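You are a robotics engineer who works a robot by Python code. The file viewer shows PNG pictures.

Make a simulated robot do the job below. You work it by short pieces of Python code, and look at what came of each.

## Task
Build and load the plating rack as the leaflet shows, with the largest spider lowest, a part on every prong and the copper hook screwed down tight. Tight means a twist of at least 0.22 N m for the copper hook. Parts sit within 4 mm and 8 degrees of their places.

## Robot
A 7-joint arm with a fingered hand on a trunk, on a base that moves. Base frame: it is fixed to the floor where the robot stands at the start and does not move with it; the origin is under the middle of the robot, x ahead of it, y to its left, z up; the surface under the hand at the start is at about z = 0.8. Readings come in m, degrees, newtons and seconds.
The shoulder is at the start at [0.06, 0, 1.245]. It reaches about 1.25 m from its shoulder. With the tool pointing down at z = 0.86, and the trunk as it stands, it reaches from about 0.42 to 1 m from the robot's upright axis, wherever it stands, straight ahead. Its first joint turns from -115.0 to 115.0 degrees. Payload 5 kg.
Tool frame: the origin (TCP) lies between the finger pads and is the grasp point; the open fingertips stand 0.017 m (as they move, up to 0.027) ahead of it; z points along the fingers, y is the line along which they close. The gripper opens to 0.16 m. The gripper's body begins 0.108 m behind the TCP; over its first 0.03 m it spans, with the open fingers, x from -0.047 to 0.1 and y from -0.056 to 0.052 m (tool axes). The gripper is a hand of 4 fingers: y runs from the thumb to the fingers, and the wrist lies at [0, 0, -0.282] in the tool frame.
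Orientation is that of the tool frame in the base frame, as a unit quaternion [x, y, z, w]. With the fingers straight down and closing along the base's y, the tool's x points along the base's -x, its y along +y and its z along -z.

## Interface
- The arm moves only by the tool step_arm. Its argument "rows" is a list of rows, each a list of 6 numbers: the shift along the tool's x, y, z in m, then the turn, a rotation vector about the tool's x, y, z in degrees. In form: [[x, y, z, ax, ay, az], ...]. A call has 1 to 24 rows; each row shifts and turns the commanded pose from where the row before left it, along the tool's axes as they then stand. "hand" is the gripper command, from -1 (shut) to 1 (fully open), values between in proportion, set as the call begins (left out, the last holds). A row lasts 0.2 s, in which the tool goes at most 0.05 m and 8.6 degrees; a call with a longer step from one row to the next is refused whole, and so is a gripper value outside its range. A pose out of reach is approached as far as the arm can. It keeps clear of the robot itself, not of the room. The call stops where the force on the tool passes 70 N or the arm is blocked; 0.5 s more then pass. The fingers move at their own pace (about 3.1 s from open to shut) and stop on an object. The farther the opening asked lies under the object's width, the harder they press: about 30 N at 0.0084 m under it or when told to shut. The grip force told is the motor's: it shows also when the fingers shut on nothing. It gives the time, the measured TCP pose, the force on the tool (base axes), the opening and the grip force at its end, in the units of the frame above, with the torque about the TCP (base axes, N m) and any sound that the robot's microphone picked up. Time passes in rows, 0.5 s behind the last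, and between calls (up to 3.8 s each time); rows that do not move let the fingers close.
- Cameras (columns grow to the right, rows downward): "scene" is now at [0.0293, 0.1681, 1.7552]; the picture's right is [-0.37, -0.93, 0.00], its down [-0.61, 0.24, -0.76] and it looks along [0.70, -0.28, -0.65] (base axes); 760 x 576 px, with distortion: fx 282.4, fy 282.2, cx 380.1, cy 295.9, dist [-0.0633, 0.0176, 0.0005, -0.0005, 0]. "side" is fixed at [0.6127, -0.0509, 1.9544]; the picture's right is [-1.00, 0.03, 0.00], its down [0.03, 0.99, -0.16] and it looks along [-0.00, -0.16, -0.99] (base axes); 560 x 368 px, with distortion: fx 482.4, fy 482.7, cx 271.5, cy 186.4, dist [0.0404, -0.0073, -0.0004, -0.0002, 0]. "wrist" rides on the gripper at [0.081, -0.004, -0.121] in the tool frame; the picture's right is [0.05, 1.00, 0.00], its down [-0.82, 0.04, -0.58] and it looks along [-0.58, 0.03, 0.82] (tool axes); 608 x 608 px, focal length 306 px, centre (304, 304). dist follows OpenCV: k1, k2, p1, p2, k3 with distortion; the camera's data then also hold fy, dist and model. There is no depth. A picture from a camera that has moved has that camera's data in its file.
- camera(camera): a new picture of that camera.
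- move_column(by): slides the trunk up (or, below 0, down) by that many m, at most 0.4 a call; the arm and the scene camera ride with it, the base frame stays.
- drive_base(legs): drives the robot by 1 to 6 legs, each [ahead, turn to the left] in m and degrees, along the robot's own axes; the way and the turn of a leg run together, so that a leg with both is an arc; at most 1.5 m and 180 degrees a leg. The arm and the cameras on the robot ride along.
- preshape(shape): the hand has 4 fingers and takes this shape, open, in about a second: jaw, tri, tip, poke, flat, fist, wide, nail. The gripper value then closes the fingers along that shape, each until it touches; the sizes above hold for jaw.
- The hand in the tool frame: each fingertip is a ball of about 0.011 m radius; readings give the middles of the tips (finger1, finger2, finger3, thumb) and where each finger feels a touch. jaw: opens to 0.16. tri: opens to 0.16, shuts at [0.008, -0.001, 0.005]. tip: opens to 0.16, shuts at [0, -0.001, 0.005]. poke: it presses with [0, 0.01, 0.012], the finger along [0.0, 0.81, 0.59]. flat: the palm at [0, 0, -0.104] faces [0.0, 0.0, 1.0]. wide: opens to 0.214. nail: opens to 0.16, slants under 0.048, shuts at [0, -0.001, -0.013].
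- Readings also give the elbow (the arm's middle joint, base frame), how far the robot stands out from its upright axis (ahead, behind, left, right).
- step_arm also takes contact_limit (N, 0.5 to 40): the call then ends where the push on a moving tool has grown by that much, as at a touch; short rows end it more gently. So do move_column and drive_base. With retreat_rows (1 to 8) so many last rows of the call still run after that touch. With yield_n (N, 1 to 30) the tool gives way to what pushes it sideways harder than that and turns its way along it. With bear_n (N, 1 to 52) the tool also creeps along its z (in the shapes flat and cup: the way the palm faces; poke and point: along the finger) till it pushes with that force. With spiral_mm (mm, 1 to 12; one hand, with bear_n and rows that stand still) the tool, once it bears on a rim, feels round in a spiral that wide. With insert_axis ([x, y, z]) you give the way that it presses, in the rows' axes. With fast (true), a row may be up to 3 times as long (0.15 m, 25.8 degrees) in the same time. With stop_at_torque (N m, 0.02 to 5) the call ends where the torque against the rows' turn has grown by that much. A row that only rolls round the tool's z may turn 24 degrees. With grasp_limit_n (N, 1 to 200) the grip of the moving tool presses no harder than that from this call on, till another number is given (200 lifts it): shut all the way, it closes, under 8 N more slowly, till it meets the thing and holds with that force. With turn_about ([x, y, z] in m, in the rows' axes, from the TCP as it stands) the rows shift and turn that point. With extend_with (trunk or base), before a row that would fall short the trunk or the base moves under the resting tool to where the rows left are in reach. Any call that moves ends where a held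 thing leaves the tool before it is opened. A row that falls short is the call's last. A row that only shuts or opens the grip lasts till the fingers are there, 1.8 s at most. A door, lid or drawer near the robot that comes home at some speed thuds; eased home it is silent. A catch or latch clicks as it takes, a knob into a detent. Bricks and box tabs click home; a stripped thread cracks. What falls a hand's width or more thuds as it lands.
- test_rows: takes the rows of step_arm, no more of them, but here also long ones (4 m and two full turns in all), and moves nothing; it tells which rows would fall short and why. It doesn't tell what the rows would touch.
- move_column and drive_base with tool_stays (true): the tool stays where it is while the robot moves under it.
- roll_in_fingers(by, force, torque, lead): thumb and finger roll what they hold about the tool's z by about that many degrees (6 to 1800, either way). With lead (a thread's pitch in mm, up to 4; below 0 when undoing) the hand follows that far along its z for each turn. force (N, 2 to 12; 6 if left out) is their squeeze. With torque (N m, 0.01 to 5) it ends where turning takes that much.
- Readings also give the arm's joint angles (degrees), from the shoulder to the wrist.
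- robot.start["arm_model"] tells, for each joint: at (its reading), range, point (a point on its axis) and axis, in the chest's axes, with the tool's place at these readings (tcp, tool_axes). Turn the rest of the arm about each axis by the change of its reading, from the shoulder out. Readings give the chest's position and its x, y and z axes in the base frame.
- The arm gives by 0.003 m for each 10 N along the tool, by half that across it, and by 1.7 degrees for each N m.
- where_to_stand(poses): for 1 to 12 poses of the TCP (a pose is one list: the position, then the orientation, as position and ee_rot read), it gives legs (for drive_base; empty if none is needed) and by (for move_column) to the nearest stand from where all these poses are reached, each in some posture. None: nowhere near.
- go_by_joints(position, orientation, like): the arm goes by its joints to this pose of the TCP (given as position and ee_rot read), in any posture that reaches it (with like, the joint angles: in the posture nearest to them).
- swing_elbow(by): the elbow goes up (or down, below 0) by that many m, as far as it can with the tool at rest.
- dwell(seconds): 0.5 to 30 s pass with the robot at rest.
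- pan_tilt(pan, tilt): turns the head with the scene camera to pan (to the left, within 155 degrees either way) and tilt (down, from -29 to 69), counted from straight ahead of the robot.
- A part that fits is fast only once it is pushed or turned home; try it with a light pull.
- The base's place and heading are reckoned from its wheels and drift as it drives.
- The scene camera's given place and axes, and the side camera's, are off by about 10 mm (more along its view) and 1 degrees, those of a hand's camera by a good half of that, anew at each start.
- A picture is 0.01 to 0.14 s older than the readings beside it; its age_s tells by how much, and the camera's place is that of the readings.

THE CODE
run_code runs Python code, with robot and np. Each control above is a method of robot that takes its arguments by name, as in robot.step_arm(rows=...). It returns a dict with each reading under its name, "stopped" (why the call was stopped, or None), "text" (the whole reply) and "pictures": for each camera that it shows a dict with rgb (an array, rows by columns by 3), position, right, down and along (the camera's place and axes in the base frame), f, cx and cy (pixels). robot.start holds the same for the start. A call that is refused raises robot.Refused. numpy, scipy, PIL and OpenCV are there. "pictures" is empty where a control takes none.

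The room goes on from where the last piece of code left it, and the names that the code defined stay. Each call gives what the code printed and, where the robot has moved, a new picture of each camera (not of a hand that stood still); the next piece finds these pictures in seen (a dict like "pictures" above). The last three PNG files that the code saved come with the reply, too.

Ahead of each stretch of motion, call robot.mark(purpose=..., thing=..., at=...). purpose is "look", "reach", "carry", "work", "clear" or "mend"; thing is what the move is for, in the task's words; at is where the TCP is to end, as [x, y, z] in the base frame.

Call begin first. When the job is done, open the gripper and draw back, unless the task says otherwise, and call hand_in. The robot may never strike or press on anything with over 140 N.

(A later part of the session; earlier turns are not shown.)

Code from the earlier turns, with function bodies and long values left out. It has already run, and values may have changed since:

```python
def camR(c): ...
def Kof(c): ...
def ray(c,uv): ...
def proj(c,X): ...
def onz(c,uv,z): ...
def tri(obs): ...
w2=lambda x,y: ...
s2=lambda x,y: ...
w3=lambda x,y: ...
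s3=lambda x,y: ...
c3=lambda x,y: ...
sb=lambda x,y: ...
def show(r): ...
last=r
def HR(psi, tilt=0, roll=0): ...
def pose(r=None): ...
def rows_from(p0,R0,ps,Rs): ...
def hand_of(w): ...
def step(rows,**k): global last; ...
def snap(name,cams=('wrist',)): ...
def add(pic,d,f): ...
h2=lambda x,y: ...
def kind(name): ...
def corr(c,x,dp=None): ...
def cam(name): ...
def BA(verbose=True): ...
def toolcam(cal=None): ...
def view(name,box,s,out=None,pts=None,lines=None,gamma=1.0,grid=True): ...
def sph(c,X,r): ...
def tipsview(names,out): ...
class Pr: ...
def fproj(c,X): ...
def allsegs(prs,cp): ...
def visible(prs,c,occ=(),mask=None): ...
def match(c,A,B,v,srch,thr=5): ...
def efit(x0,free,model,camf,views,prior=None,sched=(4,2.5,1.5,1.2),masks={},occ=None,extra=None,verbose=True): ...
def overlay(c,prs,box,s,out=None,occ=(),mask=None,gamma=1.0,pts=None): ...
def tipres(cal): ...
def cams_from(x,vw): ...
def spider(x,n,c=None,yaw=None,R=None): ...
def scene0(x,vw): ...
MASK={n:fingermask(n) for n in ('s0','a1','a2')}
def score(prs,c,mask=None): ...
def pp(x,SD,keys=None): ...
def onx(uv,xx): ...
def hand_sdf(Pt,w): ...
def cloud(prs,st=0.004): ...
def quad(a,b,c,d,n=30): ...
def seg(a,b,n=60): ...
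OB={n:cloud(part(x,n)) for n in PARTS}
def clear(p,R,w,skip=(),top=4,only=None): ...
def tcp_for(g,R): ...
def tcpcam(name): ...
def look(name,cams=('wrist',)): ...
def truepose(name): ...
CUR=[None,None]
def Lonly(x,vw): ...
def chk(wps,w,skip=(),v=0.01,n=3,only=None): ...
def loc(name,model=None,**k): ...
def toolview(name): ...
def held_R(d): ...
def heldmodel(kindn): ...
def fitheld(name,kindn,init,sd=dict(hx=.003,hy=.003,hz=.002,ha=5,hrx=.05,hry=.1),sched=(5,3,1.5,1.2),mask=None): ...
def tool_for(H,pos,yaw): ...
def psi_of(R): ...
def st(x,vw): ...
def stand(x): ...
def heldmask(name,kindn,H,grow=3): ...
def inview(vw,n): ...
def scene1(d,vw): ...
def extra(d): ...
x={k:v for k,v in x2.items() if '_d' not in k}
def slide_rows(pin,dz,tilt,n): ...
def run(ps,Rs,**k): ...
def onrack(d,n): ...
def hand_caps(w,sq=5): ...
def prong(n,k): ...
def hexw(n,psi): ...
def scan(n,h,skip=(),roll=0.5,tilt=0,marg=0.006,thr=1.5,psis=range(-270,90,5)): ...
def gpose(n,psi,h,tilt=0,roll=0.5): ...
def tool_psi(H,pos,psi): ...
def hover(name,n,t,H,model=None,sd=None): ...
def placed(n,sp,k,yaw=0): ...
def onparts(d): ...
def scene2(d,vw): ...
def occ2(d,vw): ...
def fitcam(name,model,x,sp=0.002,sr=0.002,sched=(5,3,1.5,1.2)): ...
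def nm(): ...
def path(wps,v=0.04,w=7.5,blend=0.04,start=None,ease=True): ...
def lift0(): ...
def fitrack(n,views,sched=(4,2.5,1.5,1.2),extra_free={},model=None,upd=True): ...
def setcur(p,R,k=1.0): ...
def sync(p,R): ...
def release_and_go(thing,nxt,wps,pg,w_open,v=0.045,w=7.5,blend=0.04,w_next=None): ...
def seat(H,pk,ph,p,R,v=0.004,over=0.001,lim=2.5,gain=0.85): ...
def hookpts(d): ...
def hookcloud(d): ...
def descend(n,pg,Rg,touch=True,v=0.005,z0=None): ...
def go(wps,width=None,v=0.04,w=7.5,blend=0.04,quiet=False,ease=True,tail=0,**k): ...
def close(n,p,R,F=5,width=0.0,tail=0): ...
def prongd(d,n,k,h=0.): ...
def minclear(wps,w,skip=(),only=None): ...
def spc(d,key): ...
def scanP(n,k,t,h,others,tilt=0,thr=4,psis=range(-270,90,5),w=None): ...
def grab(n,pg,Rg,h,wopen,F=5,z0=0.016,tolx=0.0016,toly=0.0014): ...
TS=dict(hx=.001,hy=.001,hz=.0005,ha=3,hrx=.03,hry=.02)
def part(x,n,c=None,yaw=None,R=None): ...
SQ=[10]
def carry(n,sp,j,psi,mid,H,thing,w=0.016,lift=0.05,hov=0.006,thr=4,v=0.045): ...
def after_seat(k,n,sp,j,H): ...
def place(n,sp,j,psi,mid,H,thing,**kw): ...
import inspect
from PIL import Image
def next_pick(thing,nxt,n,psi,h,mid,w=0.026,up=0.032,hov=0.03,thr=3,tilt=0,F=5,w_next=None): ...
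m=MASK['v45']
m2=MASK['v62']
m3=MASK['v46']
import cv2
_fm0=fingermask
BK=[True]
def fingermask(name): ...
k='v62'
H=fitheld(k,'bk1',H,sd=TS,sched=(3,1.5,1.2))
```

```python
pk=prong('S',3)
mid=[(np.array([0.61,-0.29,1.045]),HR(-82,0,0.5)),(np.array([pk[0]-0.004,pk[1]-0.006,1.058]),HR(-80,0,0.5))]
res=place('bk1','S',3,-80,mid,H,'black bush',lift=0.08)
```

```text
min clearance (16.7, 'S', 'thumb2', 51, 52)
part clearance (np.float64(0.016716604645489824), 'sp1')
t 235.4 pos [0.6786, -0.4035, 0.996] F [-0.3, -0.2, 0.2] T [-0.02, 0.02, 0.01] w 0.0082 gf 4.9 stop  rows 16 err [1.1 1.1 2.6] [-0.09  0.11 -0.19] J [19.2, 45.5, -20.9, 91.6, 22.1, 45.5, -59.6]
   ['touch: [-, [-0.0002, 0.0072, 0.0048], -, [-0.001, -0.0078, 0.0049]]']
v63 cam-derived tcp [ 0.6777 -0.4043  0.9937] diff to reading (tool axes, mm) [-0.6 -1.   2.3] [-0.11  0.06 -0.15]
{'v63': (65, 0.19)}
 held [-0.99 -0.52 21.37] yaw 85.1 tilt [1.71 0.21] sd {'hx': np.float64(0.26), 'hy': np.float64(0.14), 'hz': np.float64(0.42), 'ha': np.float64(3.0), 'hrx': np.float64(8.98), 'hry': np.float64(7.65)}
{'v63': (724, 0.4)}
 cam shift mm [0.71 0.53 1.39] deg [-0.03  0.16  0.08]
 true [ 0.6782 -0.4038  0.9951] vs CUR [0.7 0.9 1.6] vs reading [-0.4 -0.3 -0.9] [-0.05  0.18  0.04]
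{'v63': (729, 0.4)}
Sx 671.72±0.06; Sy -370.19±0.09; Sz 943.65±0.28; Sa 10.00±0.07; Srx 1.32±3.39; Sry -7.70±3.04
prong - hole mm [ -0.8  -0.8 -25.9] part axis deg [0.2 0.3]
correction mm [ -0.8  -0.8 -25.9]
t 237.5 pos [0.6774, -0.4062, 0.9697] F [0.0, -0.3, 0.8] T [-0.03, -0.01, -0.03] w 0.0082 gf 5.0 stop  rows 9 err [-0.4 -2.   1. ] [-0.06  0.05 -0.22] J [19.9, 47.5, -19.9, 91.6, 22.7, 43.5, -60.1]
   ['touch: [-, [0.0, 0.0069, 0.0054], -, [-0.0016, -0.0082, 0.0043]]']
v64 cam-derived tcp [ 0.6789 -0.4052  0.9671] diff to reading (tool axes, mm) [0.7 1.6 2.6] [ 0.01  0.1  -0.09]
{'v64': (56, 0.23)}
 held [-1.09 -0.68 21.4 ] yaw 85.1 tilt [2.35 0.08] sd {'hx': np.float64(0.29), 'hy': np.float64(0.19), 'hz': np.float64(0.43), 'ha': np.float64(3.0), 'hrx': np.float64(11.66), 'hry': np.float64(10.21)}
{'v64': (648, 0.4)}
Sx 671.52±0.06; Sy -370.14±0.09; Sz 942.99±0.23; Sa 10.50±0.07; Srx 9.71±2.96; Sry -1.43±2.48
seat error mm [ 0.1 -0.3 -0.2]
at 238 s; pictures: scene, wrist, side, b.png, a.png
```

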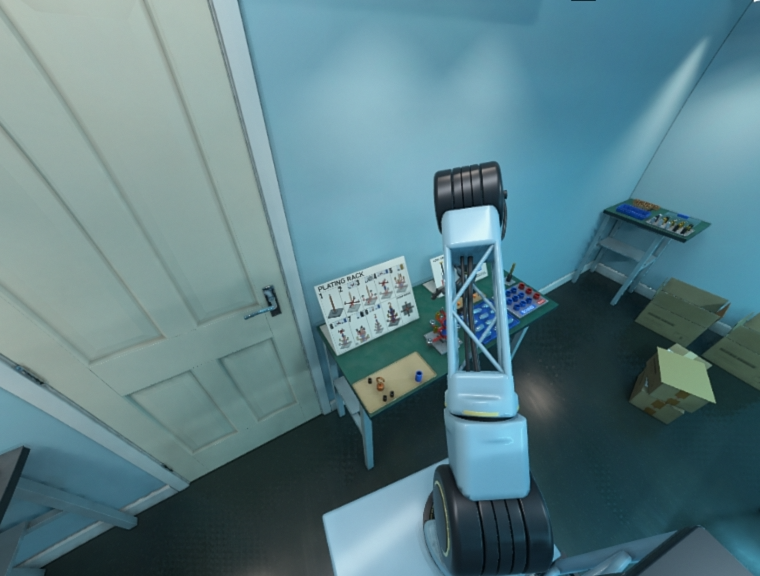

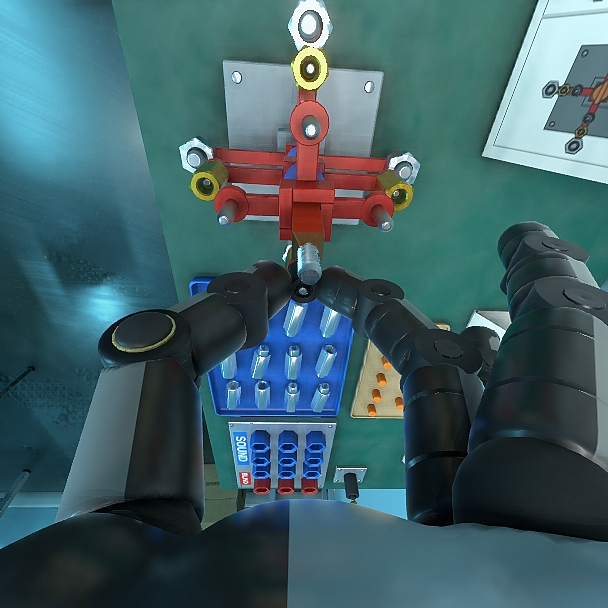

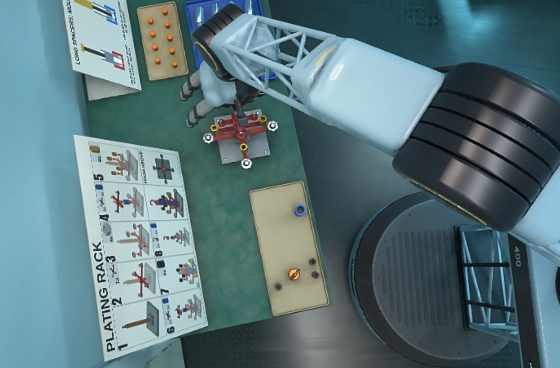

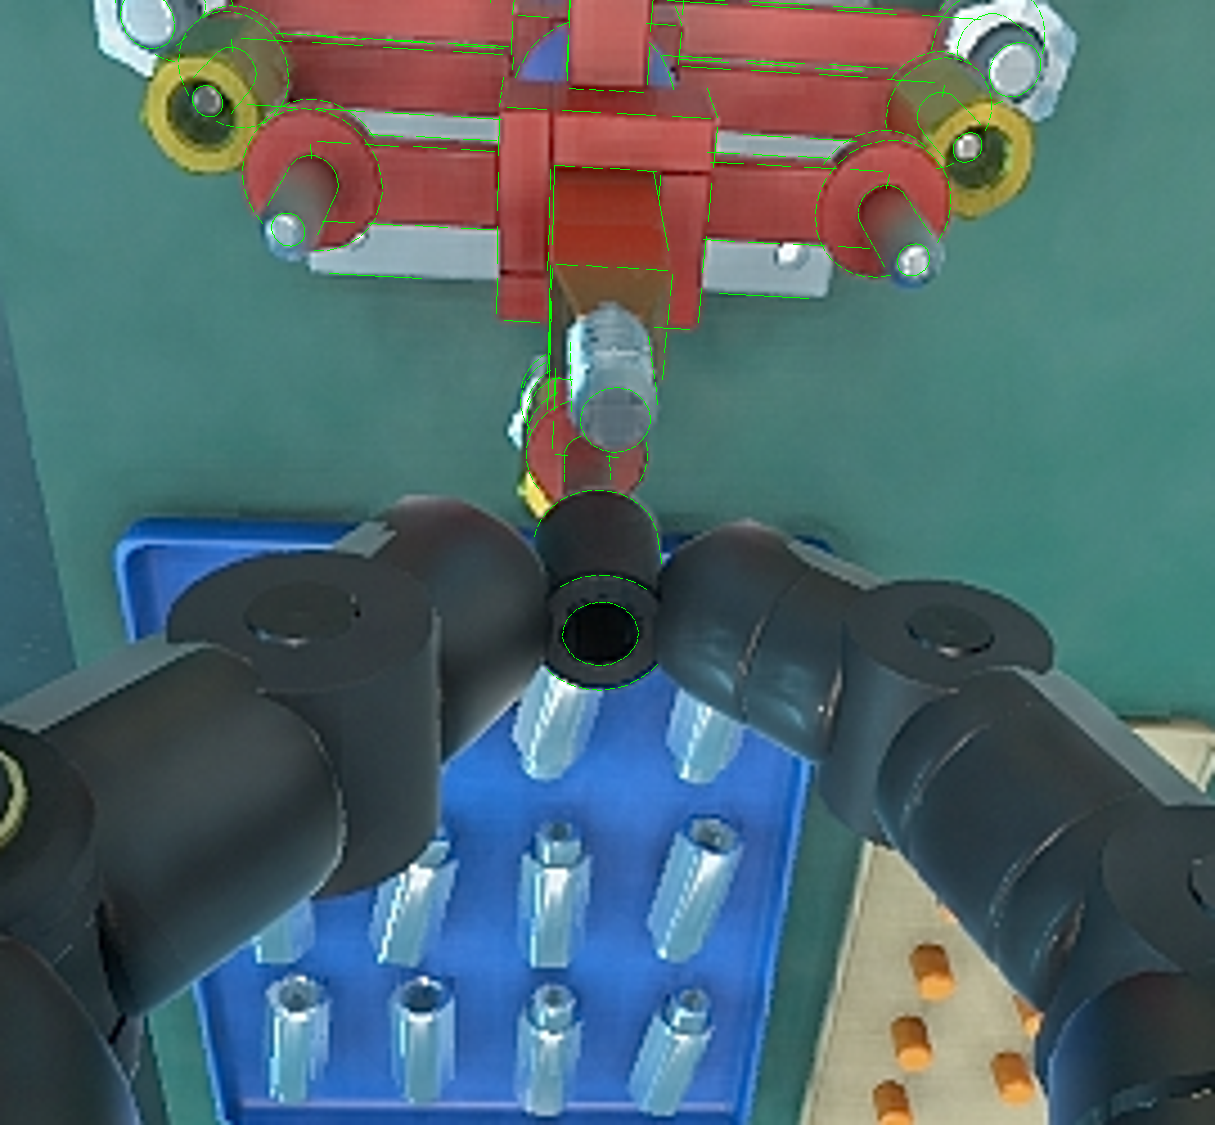

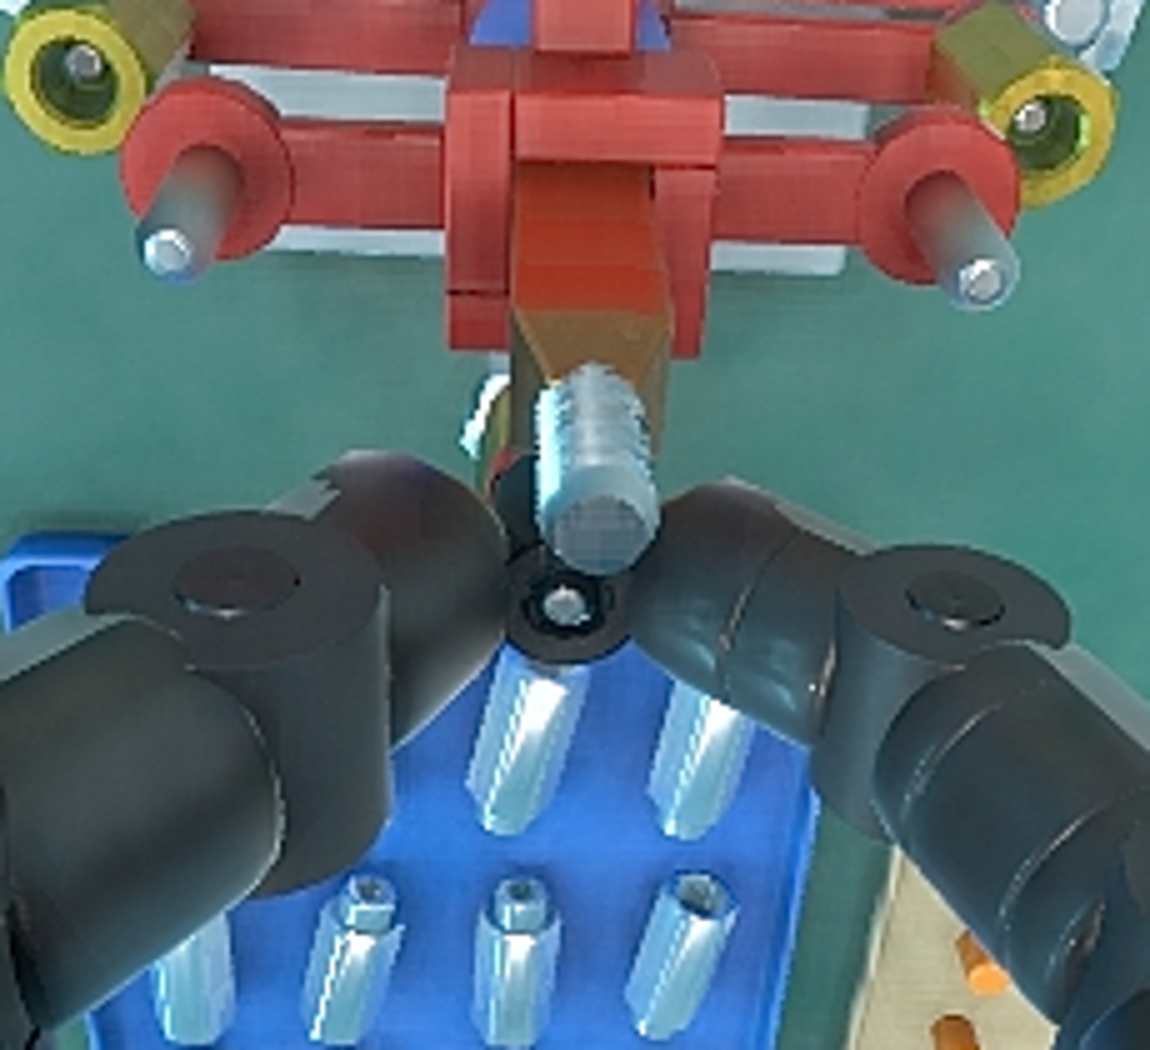

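```python
Q=OB['rim']; print(Q.shape,Q[:,2].min(),Q[:,2].max())
for n in ('bk2','bk3','bk4','sp1'):
    dd=np.linalg.norm(Q[:,:2]-[x[n+'x'],x[n+'y']],axis=1); i=dd.argmin(); print(n,round(dd[i],4),Q[i])
SQ[0]=5
for n,psis in (('bk2',(-125,-115,-105,-95,65,75,85)),('bk3',(-60,-50,-40,-30,-20,-10,0,10))):
  for psi in psis:
    o=[]
    for roll in (0.5,-3,-6):
        pg,Rg=gpose(n,psi,0.016,roll=roll)
        o.append((roll,[clear(pg,Rg,w,only=('rim',),top=1)[0][::2] for w in (0.026,0.012)],clear(pg,Rg,0.026,skip=(n,'rim','bk2'),top=1)[0]))
    print(n,psi,o)
```

```text
(400, 3) 0.809 0.809
bk2 0.0191 [ 0.4924 -0.0623  0.809 ]
bk3 0.0189 [ 0.4873 -0.0323  0.809 ]
bk4 0.0251 [0.6179 0.0003 0.809 ]
sp1 0.0237 [ 0.5136 -0.1852  0.809 ]
bk2 -125 [(0.5, [(-0.9, 'tnail'), (-0.4, 'tnail')], (3.0, 'bk3', 'thumb2')), (-3, [(0.7, 'tnail'), (0.3, 'tnail')], (3.0, 'bk3', 'thumb2')), (-6, [(2.2, 'tnail'), (1.4, 'tnail')], (2.9, 'bk3', 'thumb2'))]
bk2 -115 [(0.5, [(-1.0, 'tnail'), (-0.9, 'tnail')], (7.1, 'bk3', 'thumb2')), (-3, [(0.8, 'tnail'), (0.5, 'tnail')], (7.1, 'bk3', 'thumb2')), (-6, [(-1.0, 'spareC+12'), (-1.0, 'spareC+12')], (7.0, 'bk3', 'thumb2'))]
bk2 -105 [(0.5, [(1.3, 'tnail'), (-0.8, 'tnail')], (11.1, 'bk3', 'thumb2')), (-3, [(1.8, 'spareC+12'), (0.3, 'tnail')], (11.1, 'bk3', 'thumb2')), (-6, [(-3.8, 'spareC+12'), (-3.8, 'spareC+12')], (11.0, 'bk3', 'thumb2'))]
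bk2 -95 [(0.5, [(2.2, 'thumb2'), (-0.8, 'tnail')], (9.4, 'hook', 'fin1')), (-3, [(1.6, 'spareC+12'), (0.3, 'tnail')], (8.9, 'hook', 'fin2')), (-6, [(-4.1, 'spareC+12'), (-4.1, 'spareC+12')], (8.5, 'hook', 'fin1'))]
bk2 65 [(0.5, [(0.2, 'fnail'), (1.4, 'fnail')], (9.1, 'bk3', 'fin2')), (-3, [(-1.4, 'fnail'), (1.4, 'fnail')], (9.1, 'bk3', 'fin2')), (-6, [(-0.7, 'fin2'), (1.3, 'fin2')], (9.0, 'bk3', 'fin2'))]
bk2 75 [(0.5, [(0.4, 'fnail'), (0.9, 'fnail')], (11.1, 'hook', 'thumb1')), (-3, [(-1.0, 'fnail'), (0.8, 'fnail')], (10.3, 'hook', 'thumb1')), (-6, [(-0.4, 'fin2'), (0.7, 'fin2')], (9.6, 'hook', 'thumb1'))]
bk2 85 [(0.5, [(1.9, 'fnail'), (0.6, 'fnail')], (4.6, 'hook', 'thumb1')), (-3, [(0.9, 'fnail'), (0.7, 'fnail')], (4.0, 'hook', 'thumb1')), (-6, [(0.2, 'fin2'), (0.4, 'fin2')], (3.7, 'hook', 'thumb1'))]
bk3 -60 [(0.5, [(2.0, 'thumb2'), (-0.8, 'tnail')], (3.0, 'bk4', 'spareC-12')), (-3, [(1.6, 'spareC-12'), (0.3, 'tnail')], (0.4, 'bk4', 'spareC-12')), (-6, [(-4.0, 'spareC-12'), (-4.0, 'spareC-12')], (-1.5, 'bk4', 'spareC-12'))]
bk3 -50 [(0.5, [(-0.4, 'tnail'), (-0.8, 'tnail')], (6.9, 'bk4', 'spareC-12')), (-3, [(1.1, 'tnail'), (0.3, 'tnail')], (4.3, 'bk4', 'spareC-12')), (-6, [(-2.8, 'spareC-12'), (-2.8, 'spareC-12')], (2.4, 'bk4', 'spareC-12'))]
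bk3 -40 [(0.5, [(-0.7, 'tnail'), (-0.9, 'tnail')], (16.4, 'hook', 'fin2')), (-3, [(0.7, 'tnail'), (0.5, 'tnail')], (16.4, 'bk4', 'spareC-12')), (-6, [(2.2, 'spareC-12'), (1.4, 'tnail')], (15.0, 'bk4', 'spareC-12'))]
bk3 -30 [(0.5, [(-0.6, 'tnail'), (-0.5, 'tnail')], (21.5, 'hook', 'fin2')), (-3, [(0.7, 'tnail'), (0.4, 'tnail')], (21.4, 'hook', 'fin2')), (-6, [(0.0, 'spareC-12'), (0.0, 'spareC-12')], (21.5, 'hook', 'fin2'))]
bk3 -20 [(0.5, [(-1.0, 'tnail'), (1.5, 'tnail')], (25.7, 'hook', 'fin2')), (-3, [(0.8, 'tnail'), (1.7, 'tnail')], (25.7, 'hook', 'fin2')), (-6, [(-2.2, 'spareC-12'), (-2.2, 'spareC-12')], (25.7, 'hook', 'fin2'))]
bk3 -10 [(0.5, [(1.8, 'tnail'), (4.2, 'tnail')], (29.8, 'hook', 'fin2')), (-3, [(2.2, 'tnail'), (4.2, 'tnail')], (29.8, 'hook', 'fin2')), (-6, [(3.2, 'tnail'), (4.4, 'tnail')], (29.7, 'hook', 'fin2'))]
bk3 0 [(0.5, [(6.0, 'tnail'), (7.2, 'tnail')], (29.0, 'hook', 'thumb1')), (-3, [(6.1, 'tnail'), (7.3, 'tnail')], (27.9, 'hook', 'thumb1')), (-6, [(6.6, 'tnail'), (7.4, 'tnail')], (27.1, 'hook', 'thumb1'))]
bk3 10 [(0.5, [(10.5, 'tnail'), (10.5, 'tnail')], (23.5, 'hook', 'thumb1')), (-3, [(10.8, 'tnail'), (10.6, 'tnail')], (22.5, 'hook', 'thumb1')), (-6, [(11.1, 'tnail'), (10.9, 'tnail')], (21.8, 'hook', 'thumb1'))]
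at 238 s; pictures: none, as the robot has not moved
```

```python
def next_pick(thing,nxt,n,psi,h,mid,w=0.026,up=0.032,hov=0.03,thr=3,tilt=0,F=5,w_next=None,roll=0.5):
    pg,Rg=gpose(n,psi,h,tilt=tilt,roll=roll)
    wps=[(CUR[0]+[0,0,up],CUR[1],0.022)]+mid+[(pg+[0,0,hov+0.035],Rg),(pg+[0,0,hov],Rg,0.014)]
    SQ[0]=5; mc=minclear(wps+[(pg,Rg)],w,skip=('rim',)); print('min clearance',mc,'at grasp',clear(pg,Rg,w,skip=(n,'rim'),top=2))
    if mc[0]<thr: print('NOT moved'); return None
    robot.mark(purpose='clear',thing=thing,at=[float(a) for a in wps[0][0]])
    go([tuple(CUR)],width=w,quiet=True); print('released: w',last['grip_width'],'F',last['contact_force'],last.get('touch'),[l for l in last['text'].split('\n') if 'sound' in l or 'heard' in l])
    robot.mark(purpose='reach',thing=nxt,at=[float(a) for a in pg])
    go(wps,v=0.045)
    k=nm(); p,R=loc(k,scene2); c=CUR[0].copy(); sync(p,R); CUR[0]=c+0.4*(p-c)
    H=grab(n,pg,Rg,h,w_next,F=F); SQ[0]=10
    return H
pk=prong('S',3)
mid=[(np.array([pk[0]-0.002,pk[1],1.05]),HR(-81,0,0.5)),(np.array([0.60,-0.27,1.04]),HR(-93,0,-0.5)),(np.array([0.52,-0.085,0.925]),HR(-111,0,-3))]
H=next_pick('black bush','black bush','bk2',-112,0.016,mid,roll=-3)
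```

```text
min clearance (5.0, 'bk2', 'thumb2', 59, 60) at grasp [(8.3, 'bk3', 'thumb2'), (18.9, 'hook', 'fin2')]
released: w 0.0265 F [-0.1, -0.9, -0.6] None []
t 242.8 pos [0.513, -0.06, 0.8572] F [0.0, 0.3, -0.5] T [0.01, 0.01, 0.01] w 0.0262 gf 0.0 stop  rows 17 err [0.4 0.7 1. ] [-0.03 -0.11 -0.02] J [-3.2, 42.3, -12.6, 130.4, 41.5, 14.2, -25.0]
v65 cam-derived tcp [ 0.5132 -0.0602  0.8551] diff to reading (tool axes, mm) [-0.1  0.4  2. ] [0.09 0.07 0.17]
{'v65': (290, 0.29)}
 cam shift mm [-0.24  0.5   0.76] deg [-0.11 -0.    0.06]
 true [ 0.5131 -0.06    0.856 ] vs CUR [ 0.5  0.8 -0.1] [-0.04 -0.05 -0.13]
t 244.3 pos [0.5121, -0.0597, 0.8265] F [-0.3, -0.5, -0.9] T [0.0, -0.02, 0.01] w 0.0262 gf 0.2 stop  rows 6 err [-0.5  1.   0.3] [ 0.13 -0.14 -0.18] J [0.3, 45.8, -8.7, 129.4, 42.6, 10.6, -26.7]
v66 cam-derived tcp [ 0.5134 -0.0618  0.8244] diff to reading (tool axes, mm) [-1.5  2.1  2. ] [ 0.06 -0.05  0.13]
{'v66': (193, 0.34)}
 cam shift mm [-0.57  1.24  1.43] deg [-0.06 -0.    0.09]
 true [ 0.513  -0.0608  0.8259] vs CUR [ 0.4 -0.1 -0.3] [ 0.04 -0.06 -0.22]
pinch point error in tool [-0.1 -0.7 -0.3]
t 246.0 pos [0.5121, -0.0595, 0.8265] F [0.6, -0.6, 0.8] T [-0.01, -0.02, 0.01] w 0.0112 gf 5.3 stop  rows 2 err [-0.5  1.2  0.3] [ 0.2  -0.23 -0.12] J [0.3, 45.8, -8.6, 129.4, 42.6, 10.6, -26.7]
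   ['mean force: [-0.16, 0.03, 0.23]', 'touch: [-, [-0.0006, 0.0078, 0.0061], -, [0.002, -0.0081, 0.0039]]']
[[0.0305, 0.1078, -0.0018], [0.0004, 0.0167, 0.0061], [-0.0293, 0.1111, -0.0041], [0.0001, -0.0183, 0.0042]]
v67 cam-derived tcp [ 0.5134 -0.0617  0.8243] diff to reading (tool axes, mm) [-1.5  2.2  2. ] [ 0.13 -0.12  0.18]
{'v67': (64, 0.13)}
 held [-0.4   0.34 20.67] yaw 112.2 tilt [-0.47  0.65] sd {'hx': np.float64(0.26), 'hy': np.float64(0.15), 'hz': np.float64(0.42), 'ha': np.float64(3.0), 'hrx': np.float64(9.09), 'hry': np.float64(7.52)}
at 246 s; pictures: scene, wrist, side, a.png
```

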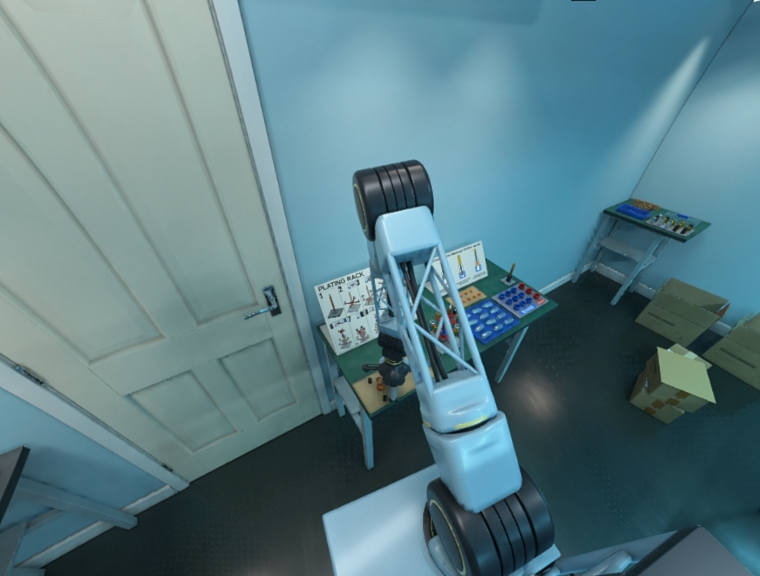

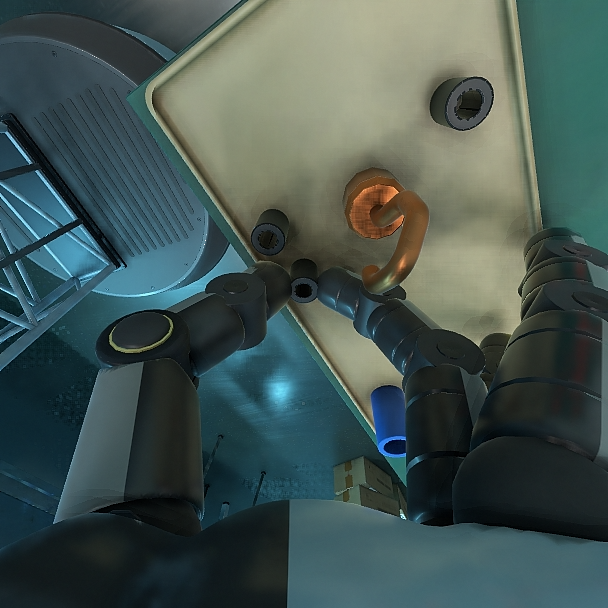

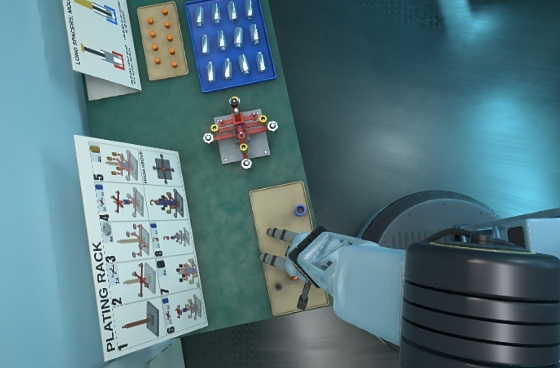

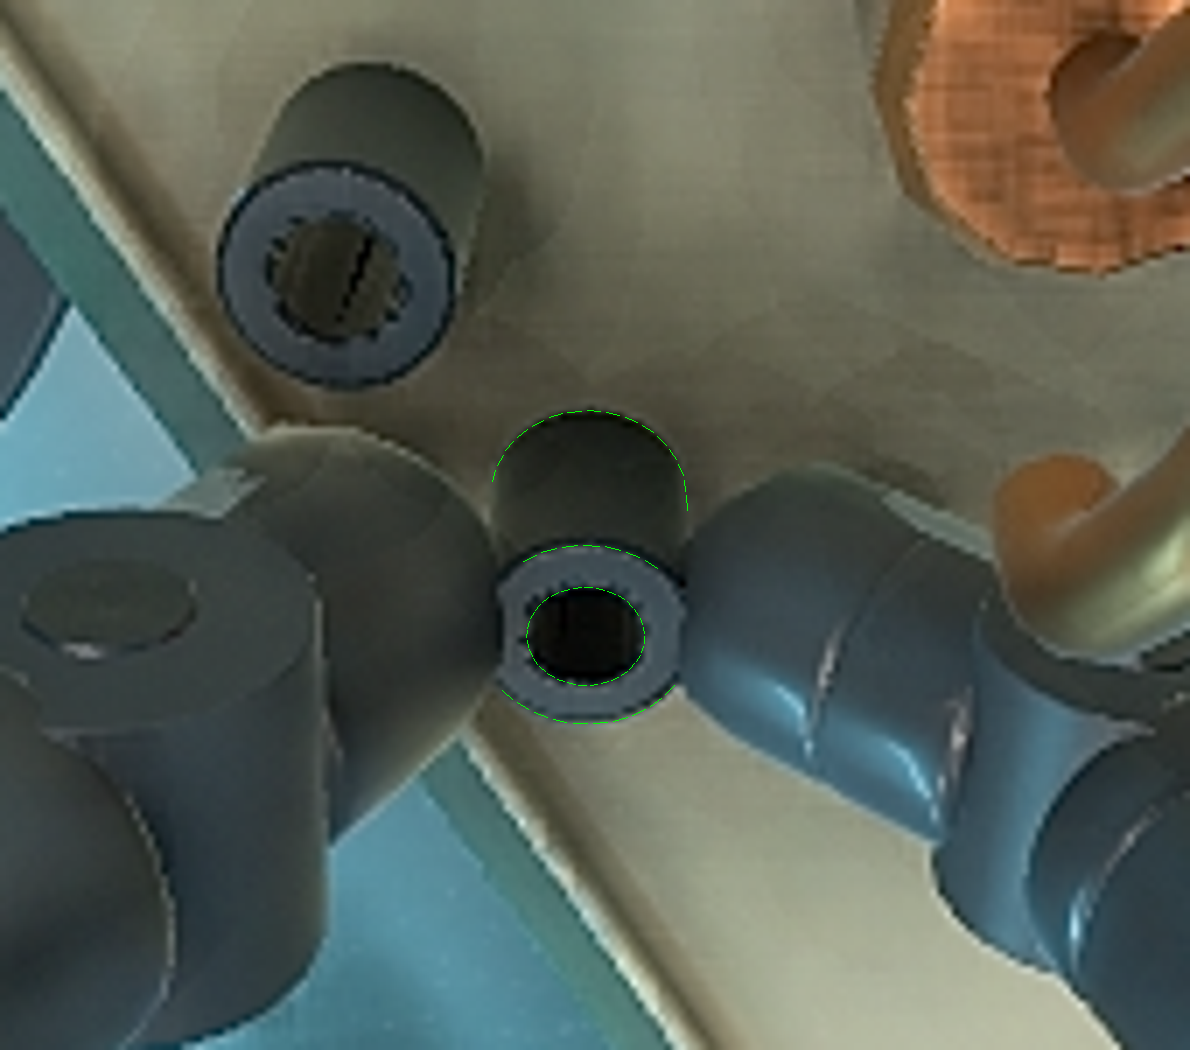

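```python
pk=prong('S',1)
mid=[(np.array([0.60,-0.22,1.0]),HR(-93,0,0)),(np.array([pk[0]-0.008,pk[1]+0.016,1.025]),HR(-81,0,0))]
res=place('bk2','S',1,-80,mid,H,'black bush',lift=0.10)
```

```text
min clearance (7.7, 'bk3', 'thumb2', 0, 48)
part clearance (np.float64(0.016854406191007157), 'bk3')
t 249.6 pos [0.6648, -0.336, 0.9912] F [0.0, -0.3, -0.3] T [-0.02, 0.01, -0.01] w 0.0113 gf 4.8 stop  rows 16 err [ 0.1 -1.7 -1.6] [ 0.13 -0.16 -0.18] J [12.9, 42.6, -21.9, 98.6, 20.9, 42.8, -54.8]
   ['touch: [-, [-0.001, 0.0082, 0.0055], -, [0.0016, -0.0085, 0.0041]]']
v68 cam-derived tcp [ 0.666  -0.3356  0.9924] diff to reading (tool axes, mm) [ 0.2  1.2 -1.3] [0.1  0.08 0.07]
{'v68': (64, 0.15)}
 held [-0.45  0.25 20.74] yaw 112.2 tilt [0.03 0.51] sd {'hx': np.float64(0.26), 'hy': np.float64(0.13), 'hz': np.float64(0.41), 'ha': np.float64(3.0), 'hrx': np.float64(8.39), 'hry': np.float64(7.57)}
{'v68': (468, 0.31)}
 cam shift mm [-0.91  1.23  0.15] deg [-0.08  0.01  0.09]
 true [ 0.6652 -0.3345  0.9927] vs CUR [ 0.5 -0.2 -0.1] vs reading [0.4 1.5 1.5] [ 0.12 -0.04 -0.16]
{'v68': (469, 0.32)}
Sx 671.54±0.13; Sy -370.23±0.29; Sz 942.26±0.44; Sa 10.77±0.15; Srx -0.77±8.44; Sry -3.47±8.40
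prong - hole mm [ -0.5  -0.1 -25.3] part axis deg [0.4 0.2]
correction mm [ -0.5  -0.1 -25.3]
t 251.6 pos [0.6646, -0.3359, 0.9666] F [-0.5, 0.5, 1.5] T [0.01, -0.02, 0.01] w 0.0116 gf 5.5 stop  rows 8 err [-0.1 -1.6 -0. ] [ 0.12 -0.14 -0.15] J [13.6, 44.4, -20.9, 98.9, 21.5, 40.6, -55.3]
   ['touch: [-, [-0.0009, 0.0077, 0.0063], -, [0.0011, -0.0079, 0.0045]]']
v69 cam-derived tcp [ 0.665  -0.3348  0.9664] diff to reading (tool axes, mm) [1.  0.6 0.2] [ 0.01 -0.04  0.05]
{'v69': (63, 0.39)}
 held [-0.73  0.63 20.65] yaw 112.2 tilt [-0.79  0.08] sd {'hx': np.float64(0.27), 'hy': np.float64(0.14), 'hz': np.float64(0.43), 'ha': np.float64(3.0), 'hrx': np.float64(9.03), 'hry': np.float64(8.33)}
{'v69': (466, 0.31)}
Sx 671.78±0.11; Sy -370.17±0.24; Sz 943.39±0.30; Sa 11.10±0.19; Srx -14.93±6.00; Sry -19.52±5.23
seat error mm [ 0.3 -0.3 -0.9]
at 252 s; pictures: scene, wrist, side, b.png, a.png
```

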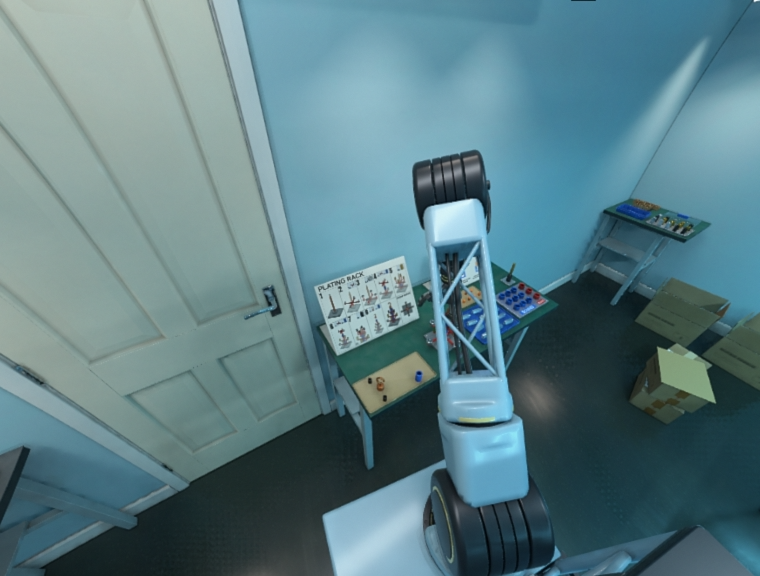

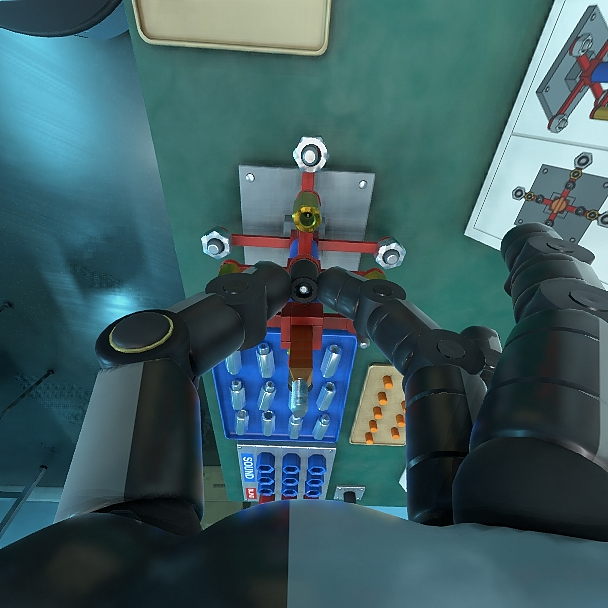

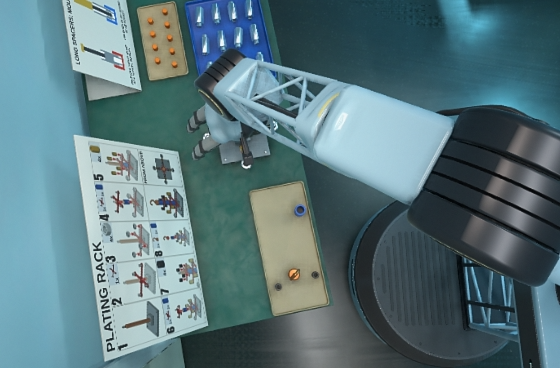

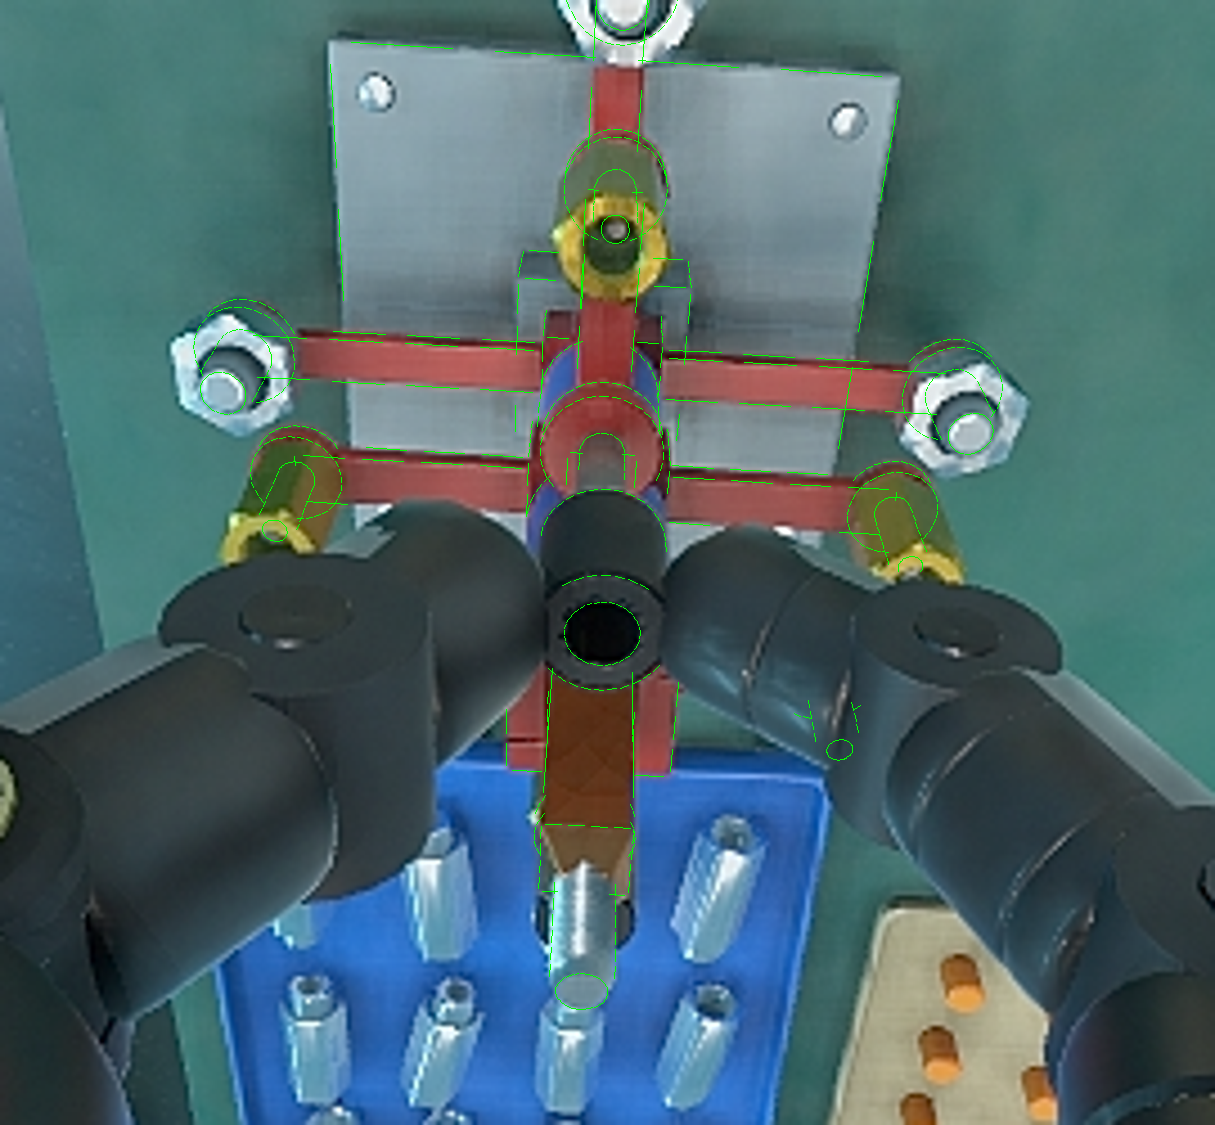

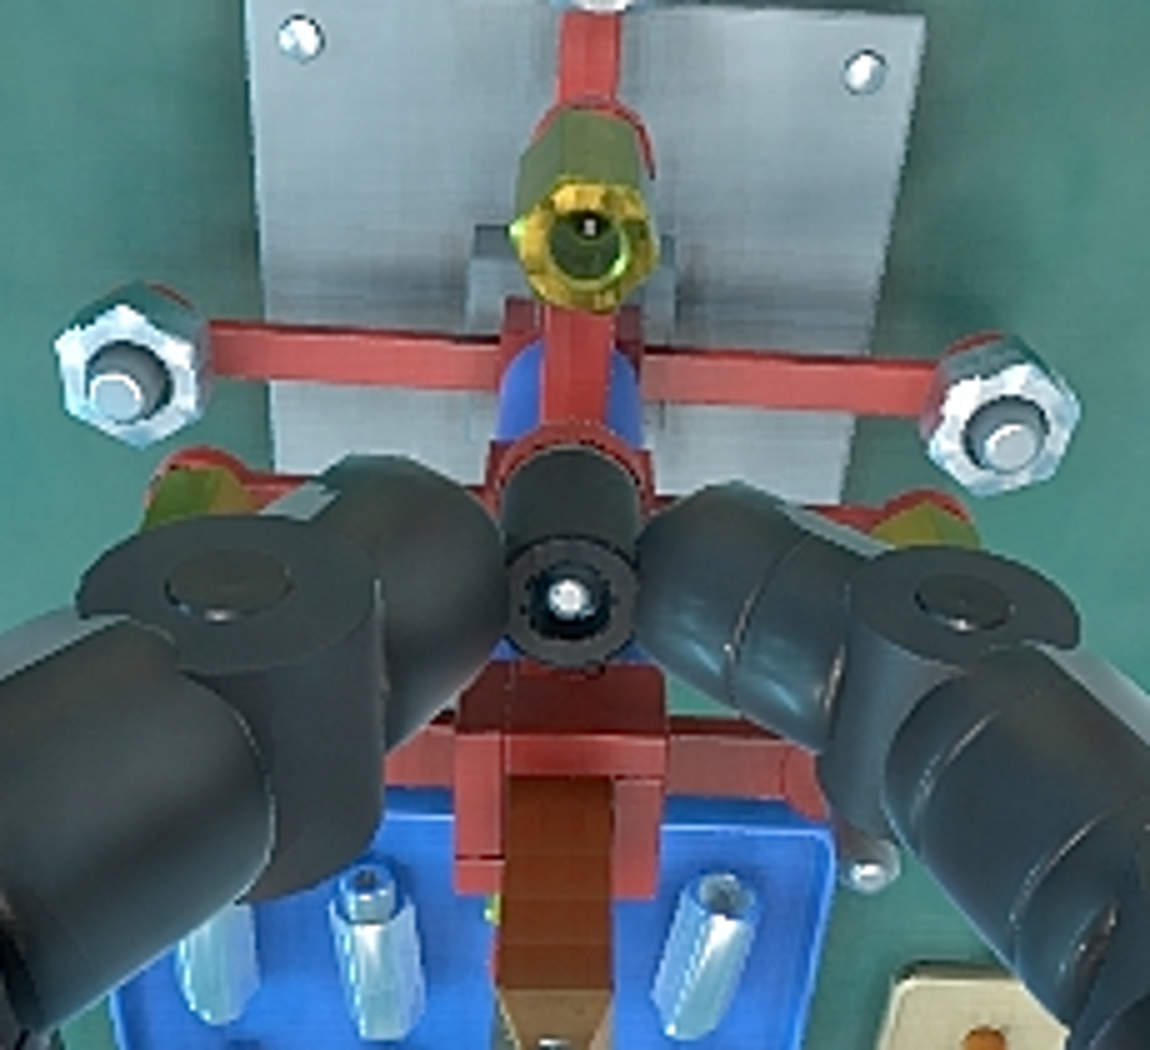

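```python
pk=prong('S',1)
mid=[(np.array([pk[0]-0.015,pk[1]+0.035,1.01]),HR(-74,0,0.5)),(np.array([0.535,-0.09,0.965]),HR(-14,0,0.5))]
H=next_pick('black bush','black bush','bk3',3,0.0153,mid,up=0.028)
```

```text
min clearance (5.2, 'bk3', 'thumb2', 48, 50) at grasp [(27.5, 'hook', 'thumb1'), (72.0, 'bk4', 'fin2')]
released: w 0.0251 F [-0.3, 1.1, 1.0] None []
t 257.2 pos [0.5074, -0.029, 0.8552] F [0.3, -0.1, -0.4] T [-0.01, 0.0, -0.02] w 0.0252 gf 0.0 stop  rows 17 err [ 1.4  0.2 -0.4] [-0.04 -0.01 -0.02] J [4.8, 41.0, 0.7, 133.4, -0.7, 5.7, -96.4]
v70 cam-derived tcp [ 0.5082 -0.0311  0.8547] diff to reading (tool axes, mm) [-0.7 -2.2  0.5] [0.05 0.05 0.19]
{'v70': (115, 0.14)}
 cam shift mm [-1.51  0.19  0.8 ] deg [ 0.01  0.01 -0.03]
 true [ 0.5067 -0.031   0.8555] vs CUR [ 0.6 -1.8 -0.1] [-0.09  0.05 -0.24]
t 258.7 pos [0.505, -0.0303, 0.8256] F [-0.2, 0.2, 0.4] T [-0.01, 0.01, 0.03] w 0.0252 gf 0.2 stop  rows 6 err [-1.  -1.1  0. ] [-0.04 -0.01 -0.02] J [4.7, 45.0, 0.6, 132.5, -1.1, 2.6, -95.9]
v71 cam-derived tcp [ 0.5059 -0.0296  0.8253] diff to reading (tool axes, mm) [-0.9  0.7  0.3] [-0.03  0.04  0.21]
{'v71': (79, 0.19)}
 cam shift mm [-0.83 -1.04 -0.02] deg [-0.02 -0.   -0.01]
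 true [ 0.5051 -0.0307  0.8253] vs CUR [-1.  -1.5 -0.2] [-0.03  0.02 -0.24]
pinch point error in tool [-1.   1.2 -0.2]
t 260.4 pos [0.5052, -0.0302, 0.8257] F [-0.1, -0.3, -0.1] T [-0.01, 0.02, -0.02] w 0.0115 gf 5.5 stop  rows 2 err [-0.8 -1.   0.1] [-0.04 -0.01 -0.02] J [4.7, 45.0, 0.6, 132.6, -1.1, 2.5, -95.9]
   ['mean force: [-0.12, 0.11, 0.22]', 'touch: [-, [-0.0011, 0.0063, 0.0057], -, [0.0013, -0.0081, 0.004]]']
[[0.0297, 0.1074, -0.0023], [0.0001, 0.0153, 0.0064], [-0.0303, 0.1094, -0.0021], [0.0004, -0.019, 0.0041]]
v72 cam-derived tcp [ 0.5061 -0.0295  0.8254] diff to reading (tool axes, mm) [-0.9  0.6  0.3] [-0.02 -0.    0.21]
{'v72': (65, 0.17)}
 held [-1.55 -0.34 19.96] yaw -2.8 tilt [0.9  0.82] sd {'hx': np.float64(0.26), 'hy': np.float64(0.15), 'hz': np.float64(0.41), 'ha': np.float64(3.0), 'hrx': np.float64(9.65), 'hry': np.float64(7.86)}
at 260 s; pictures: scene, wrist, side, a.png
```

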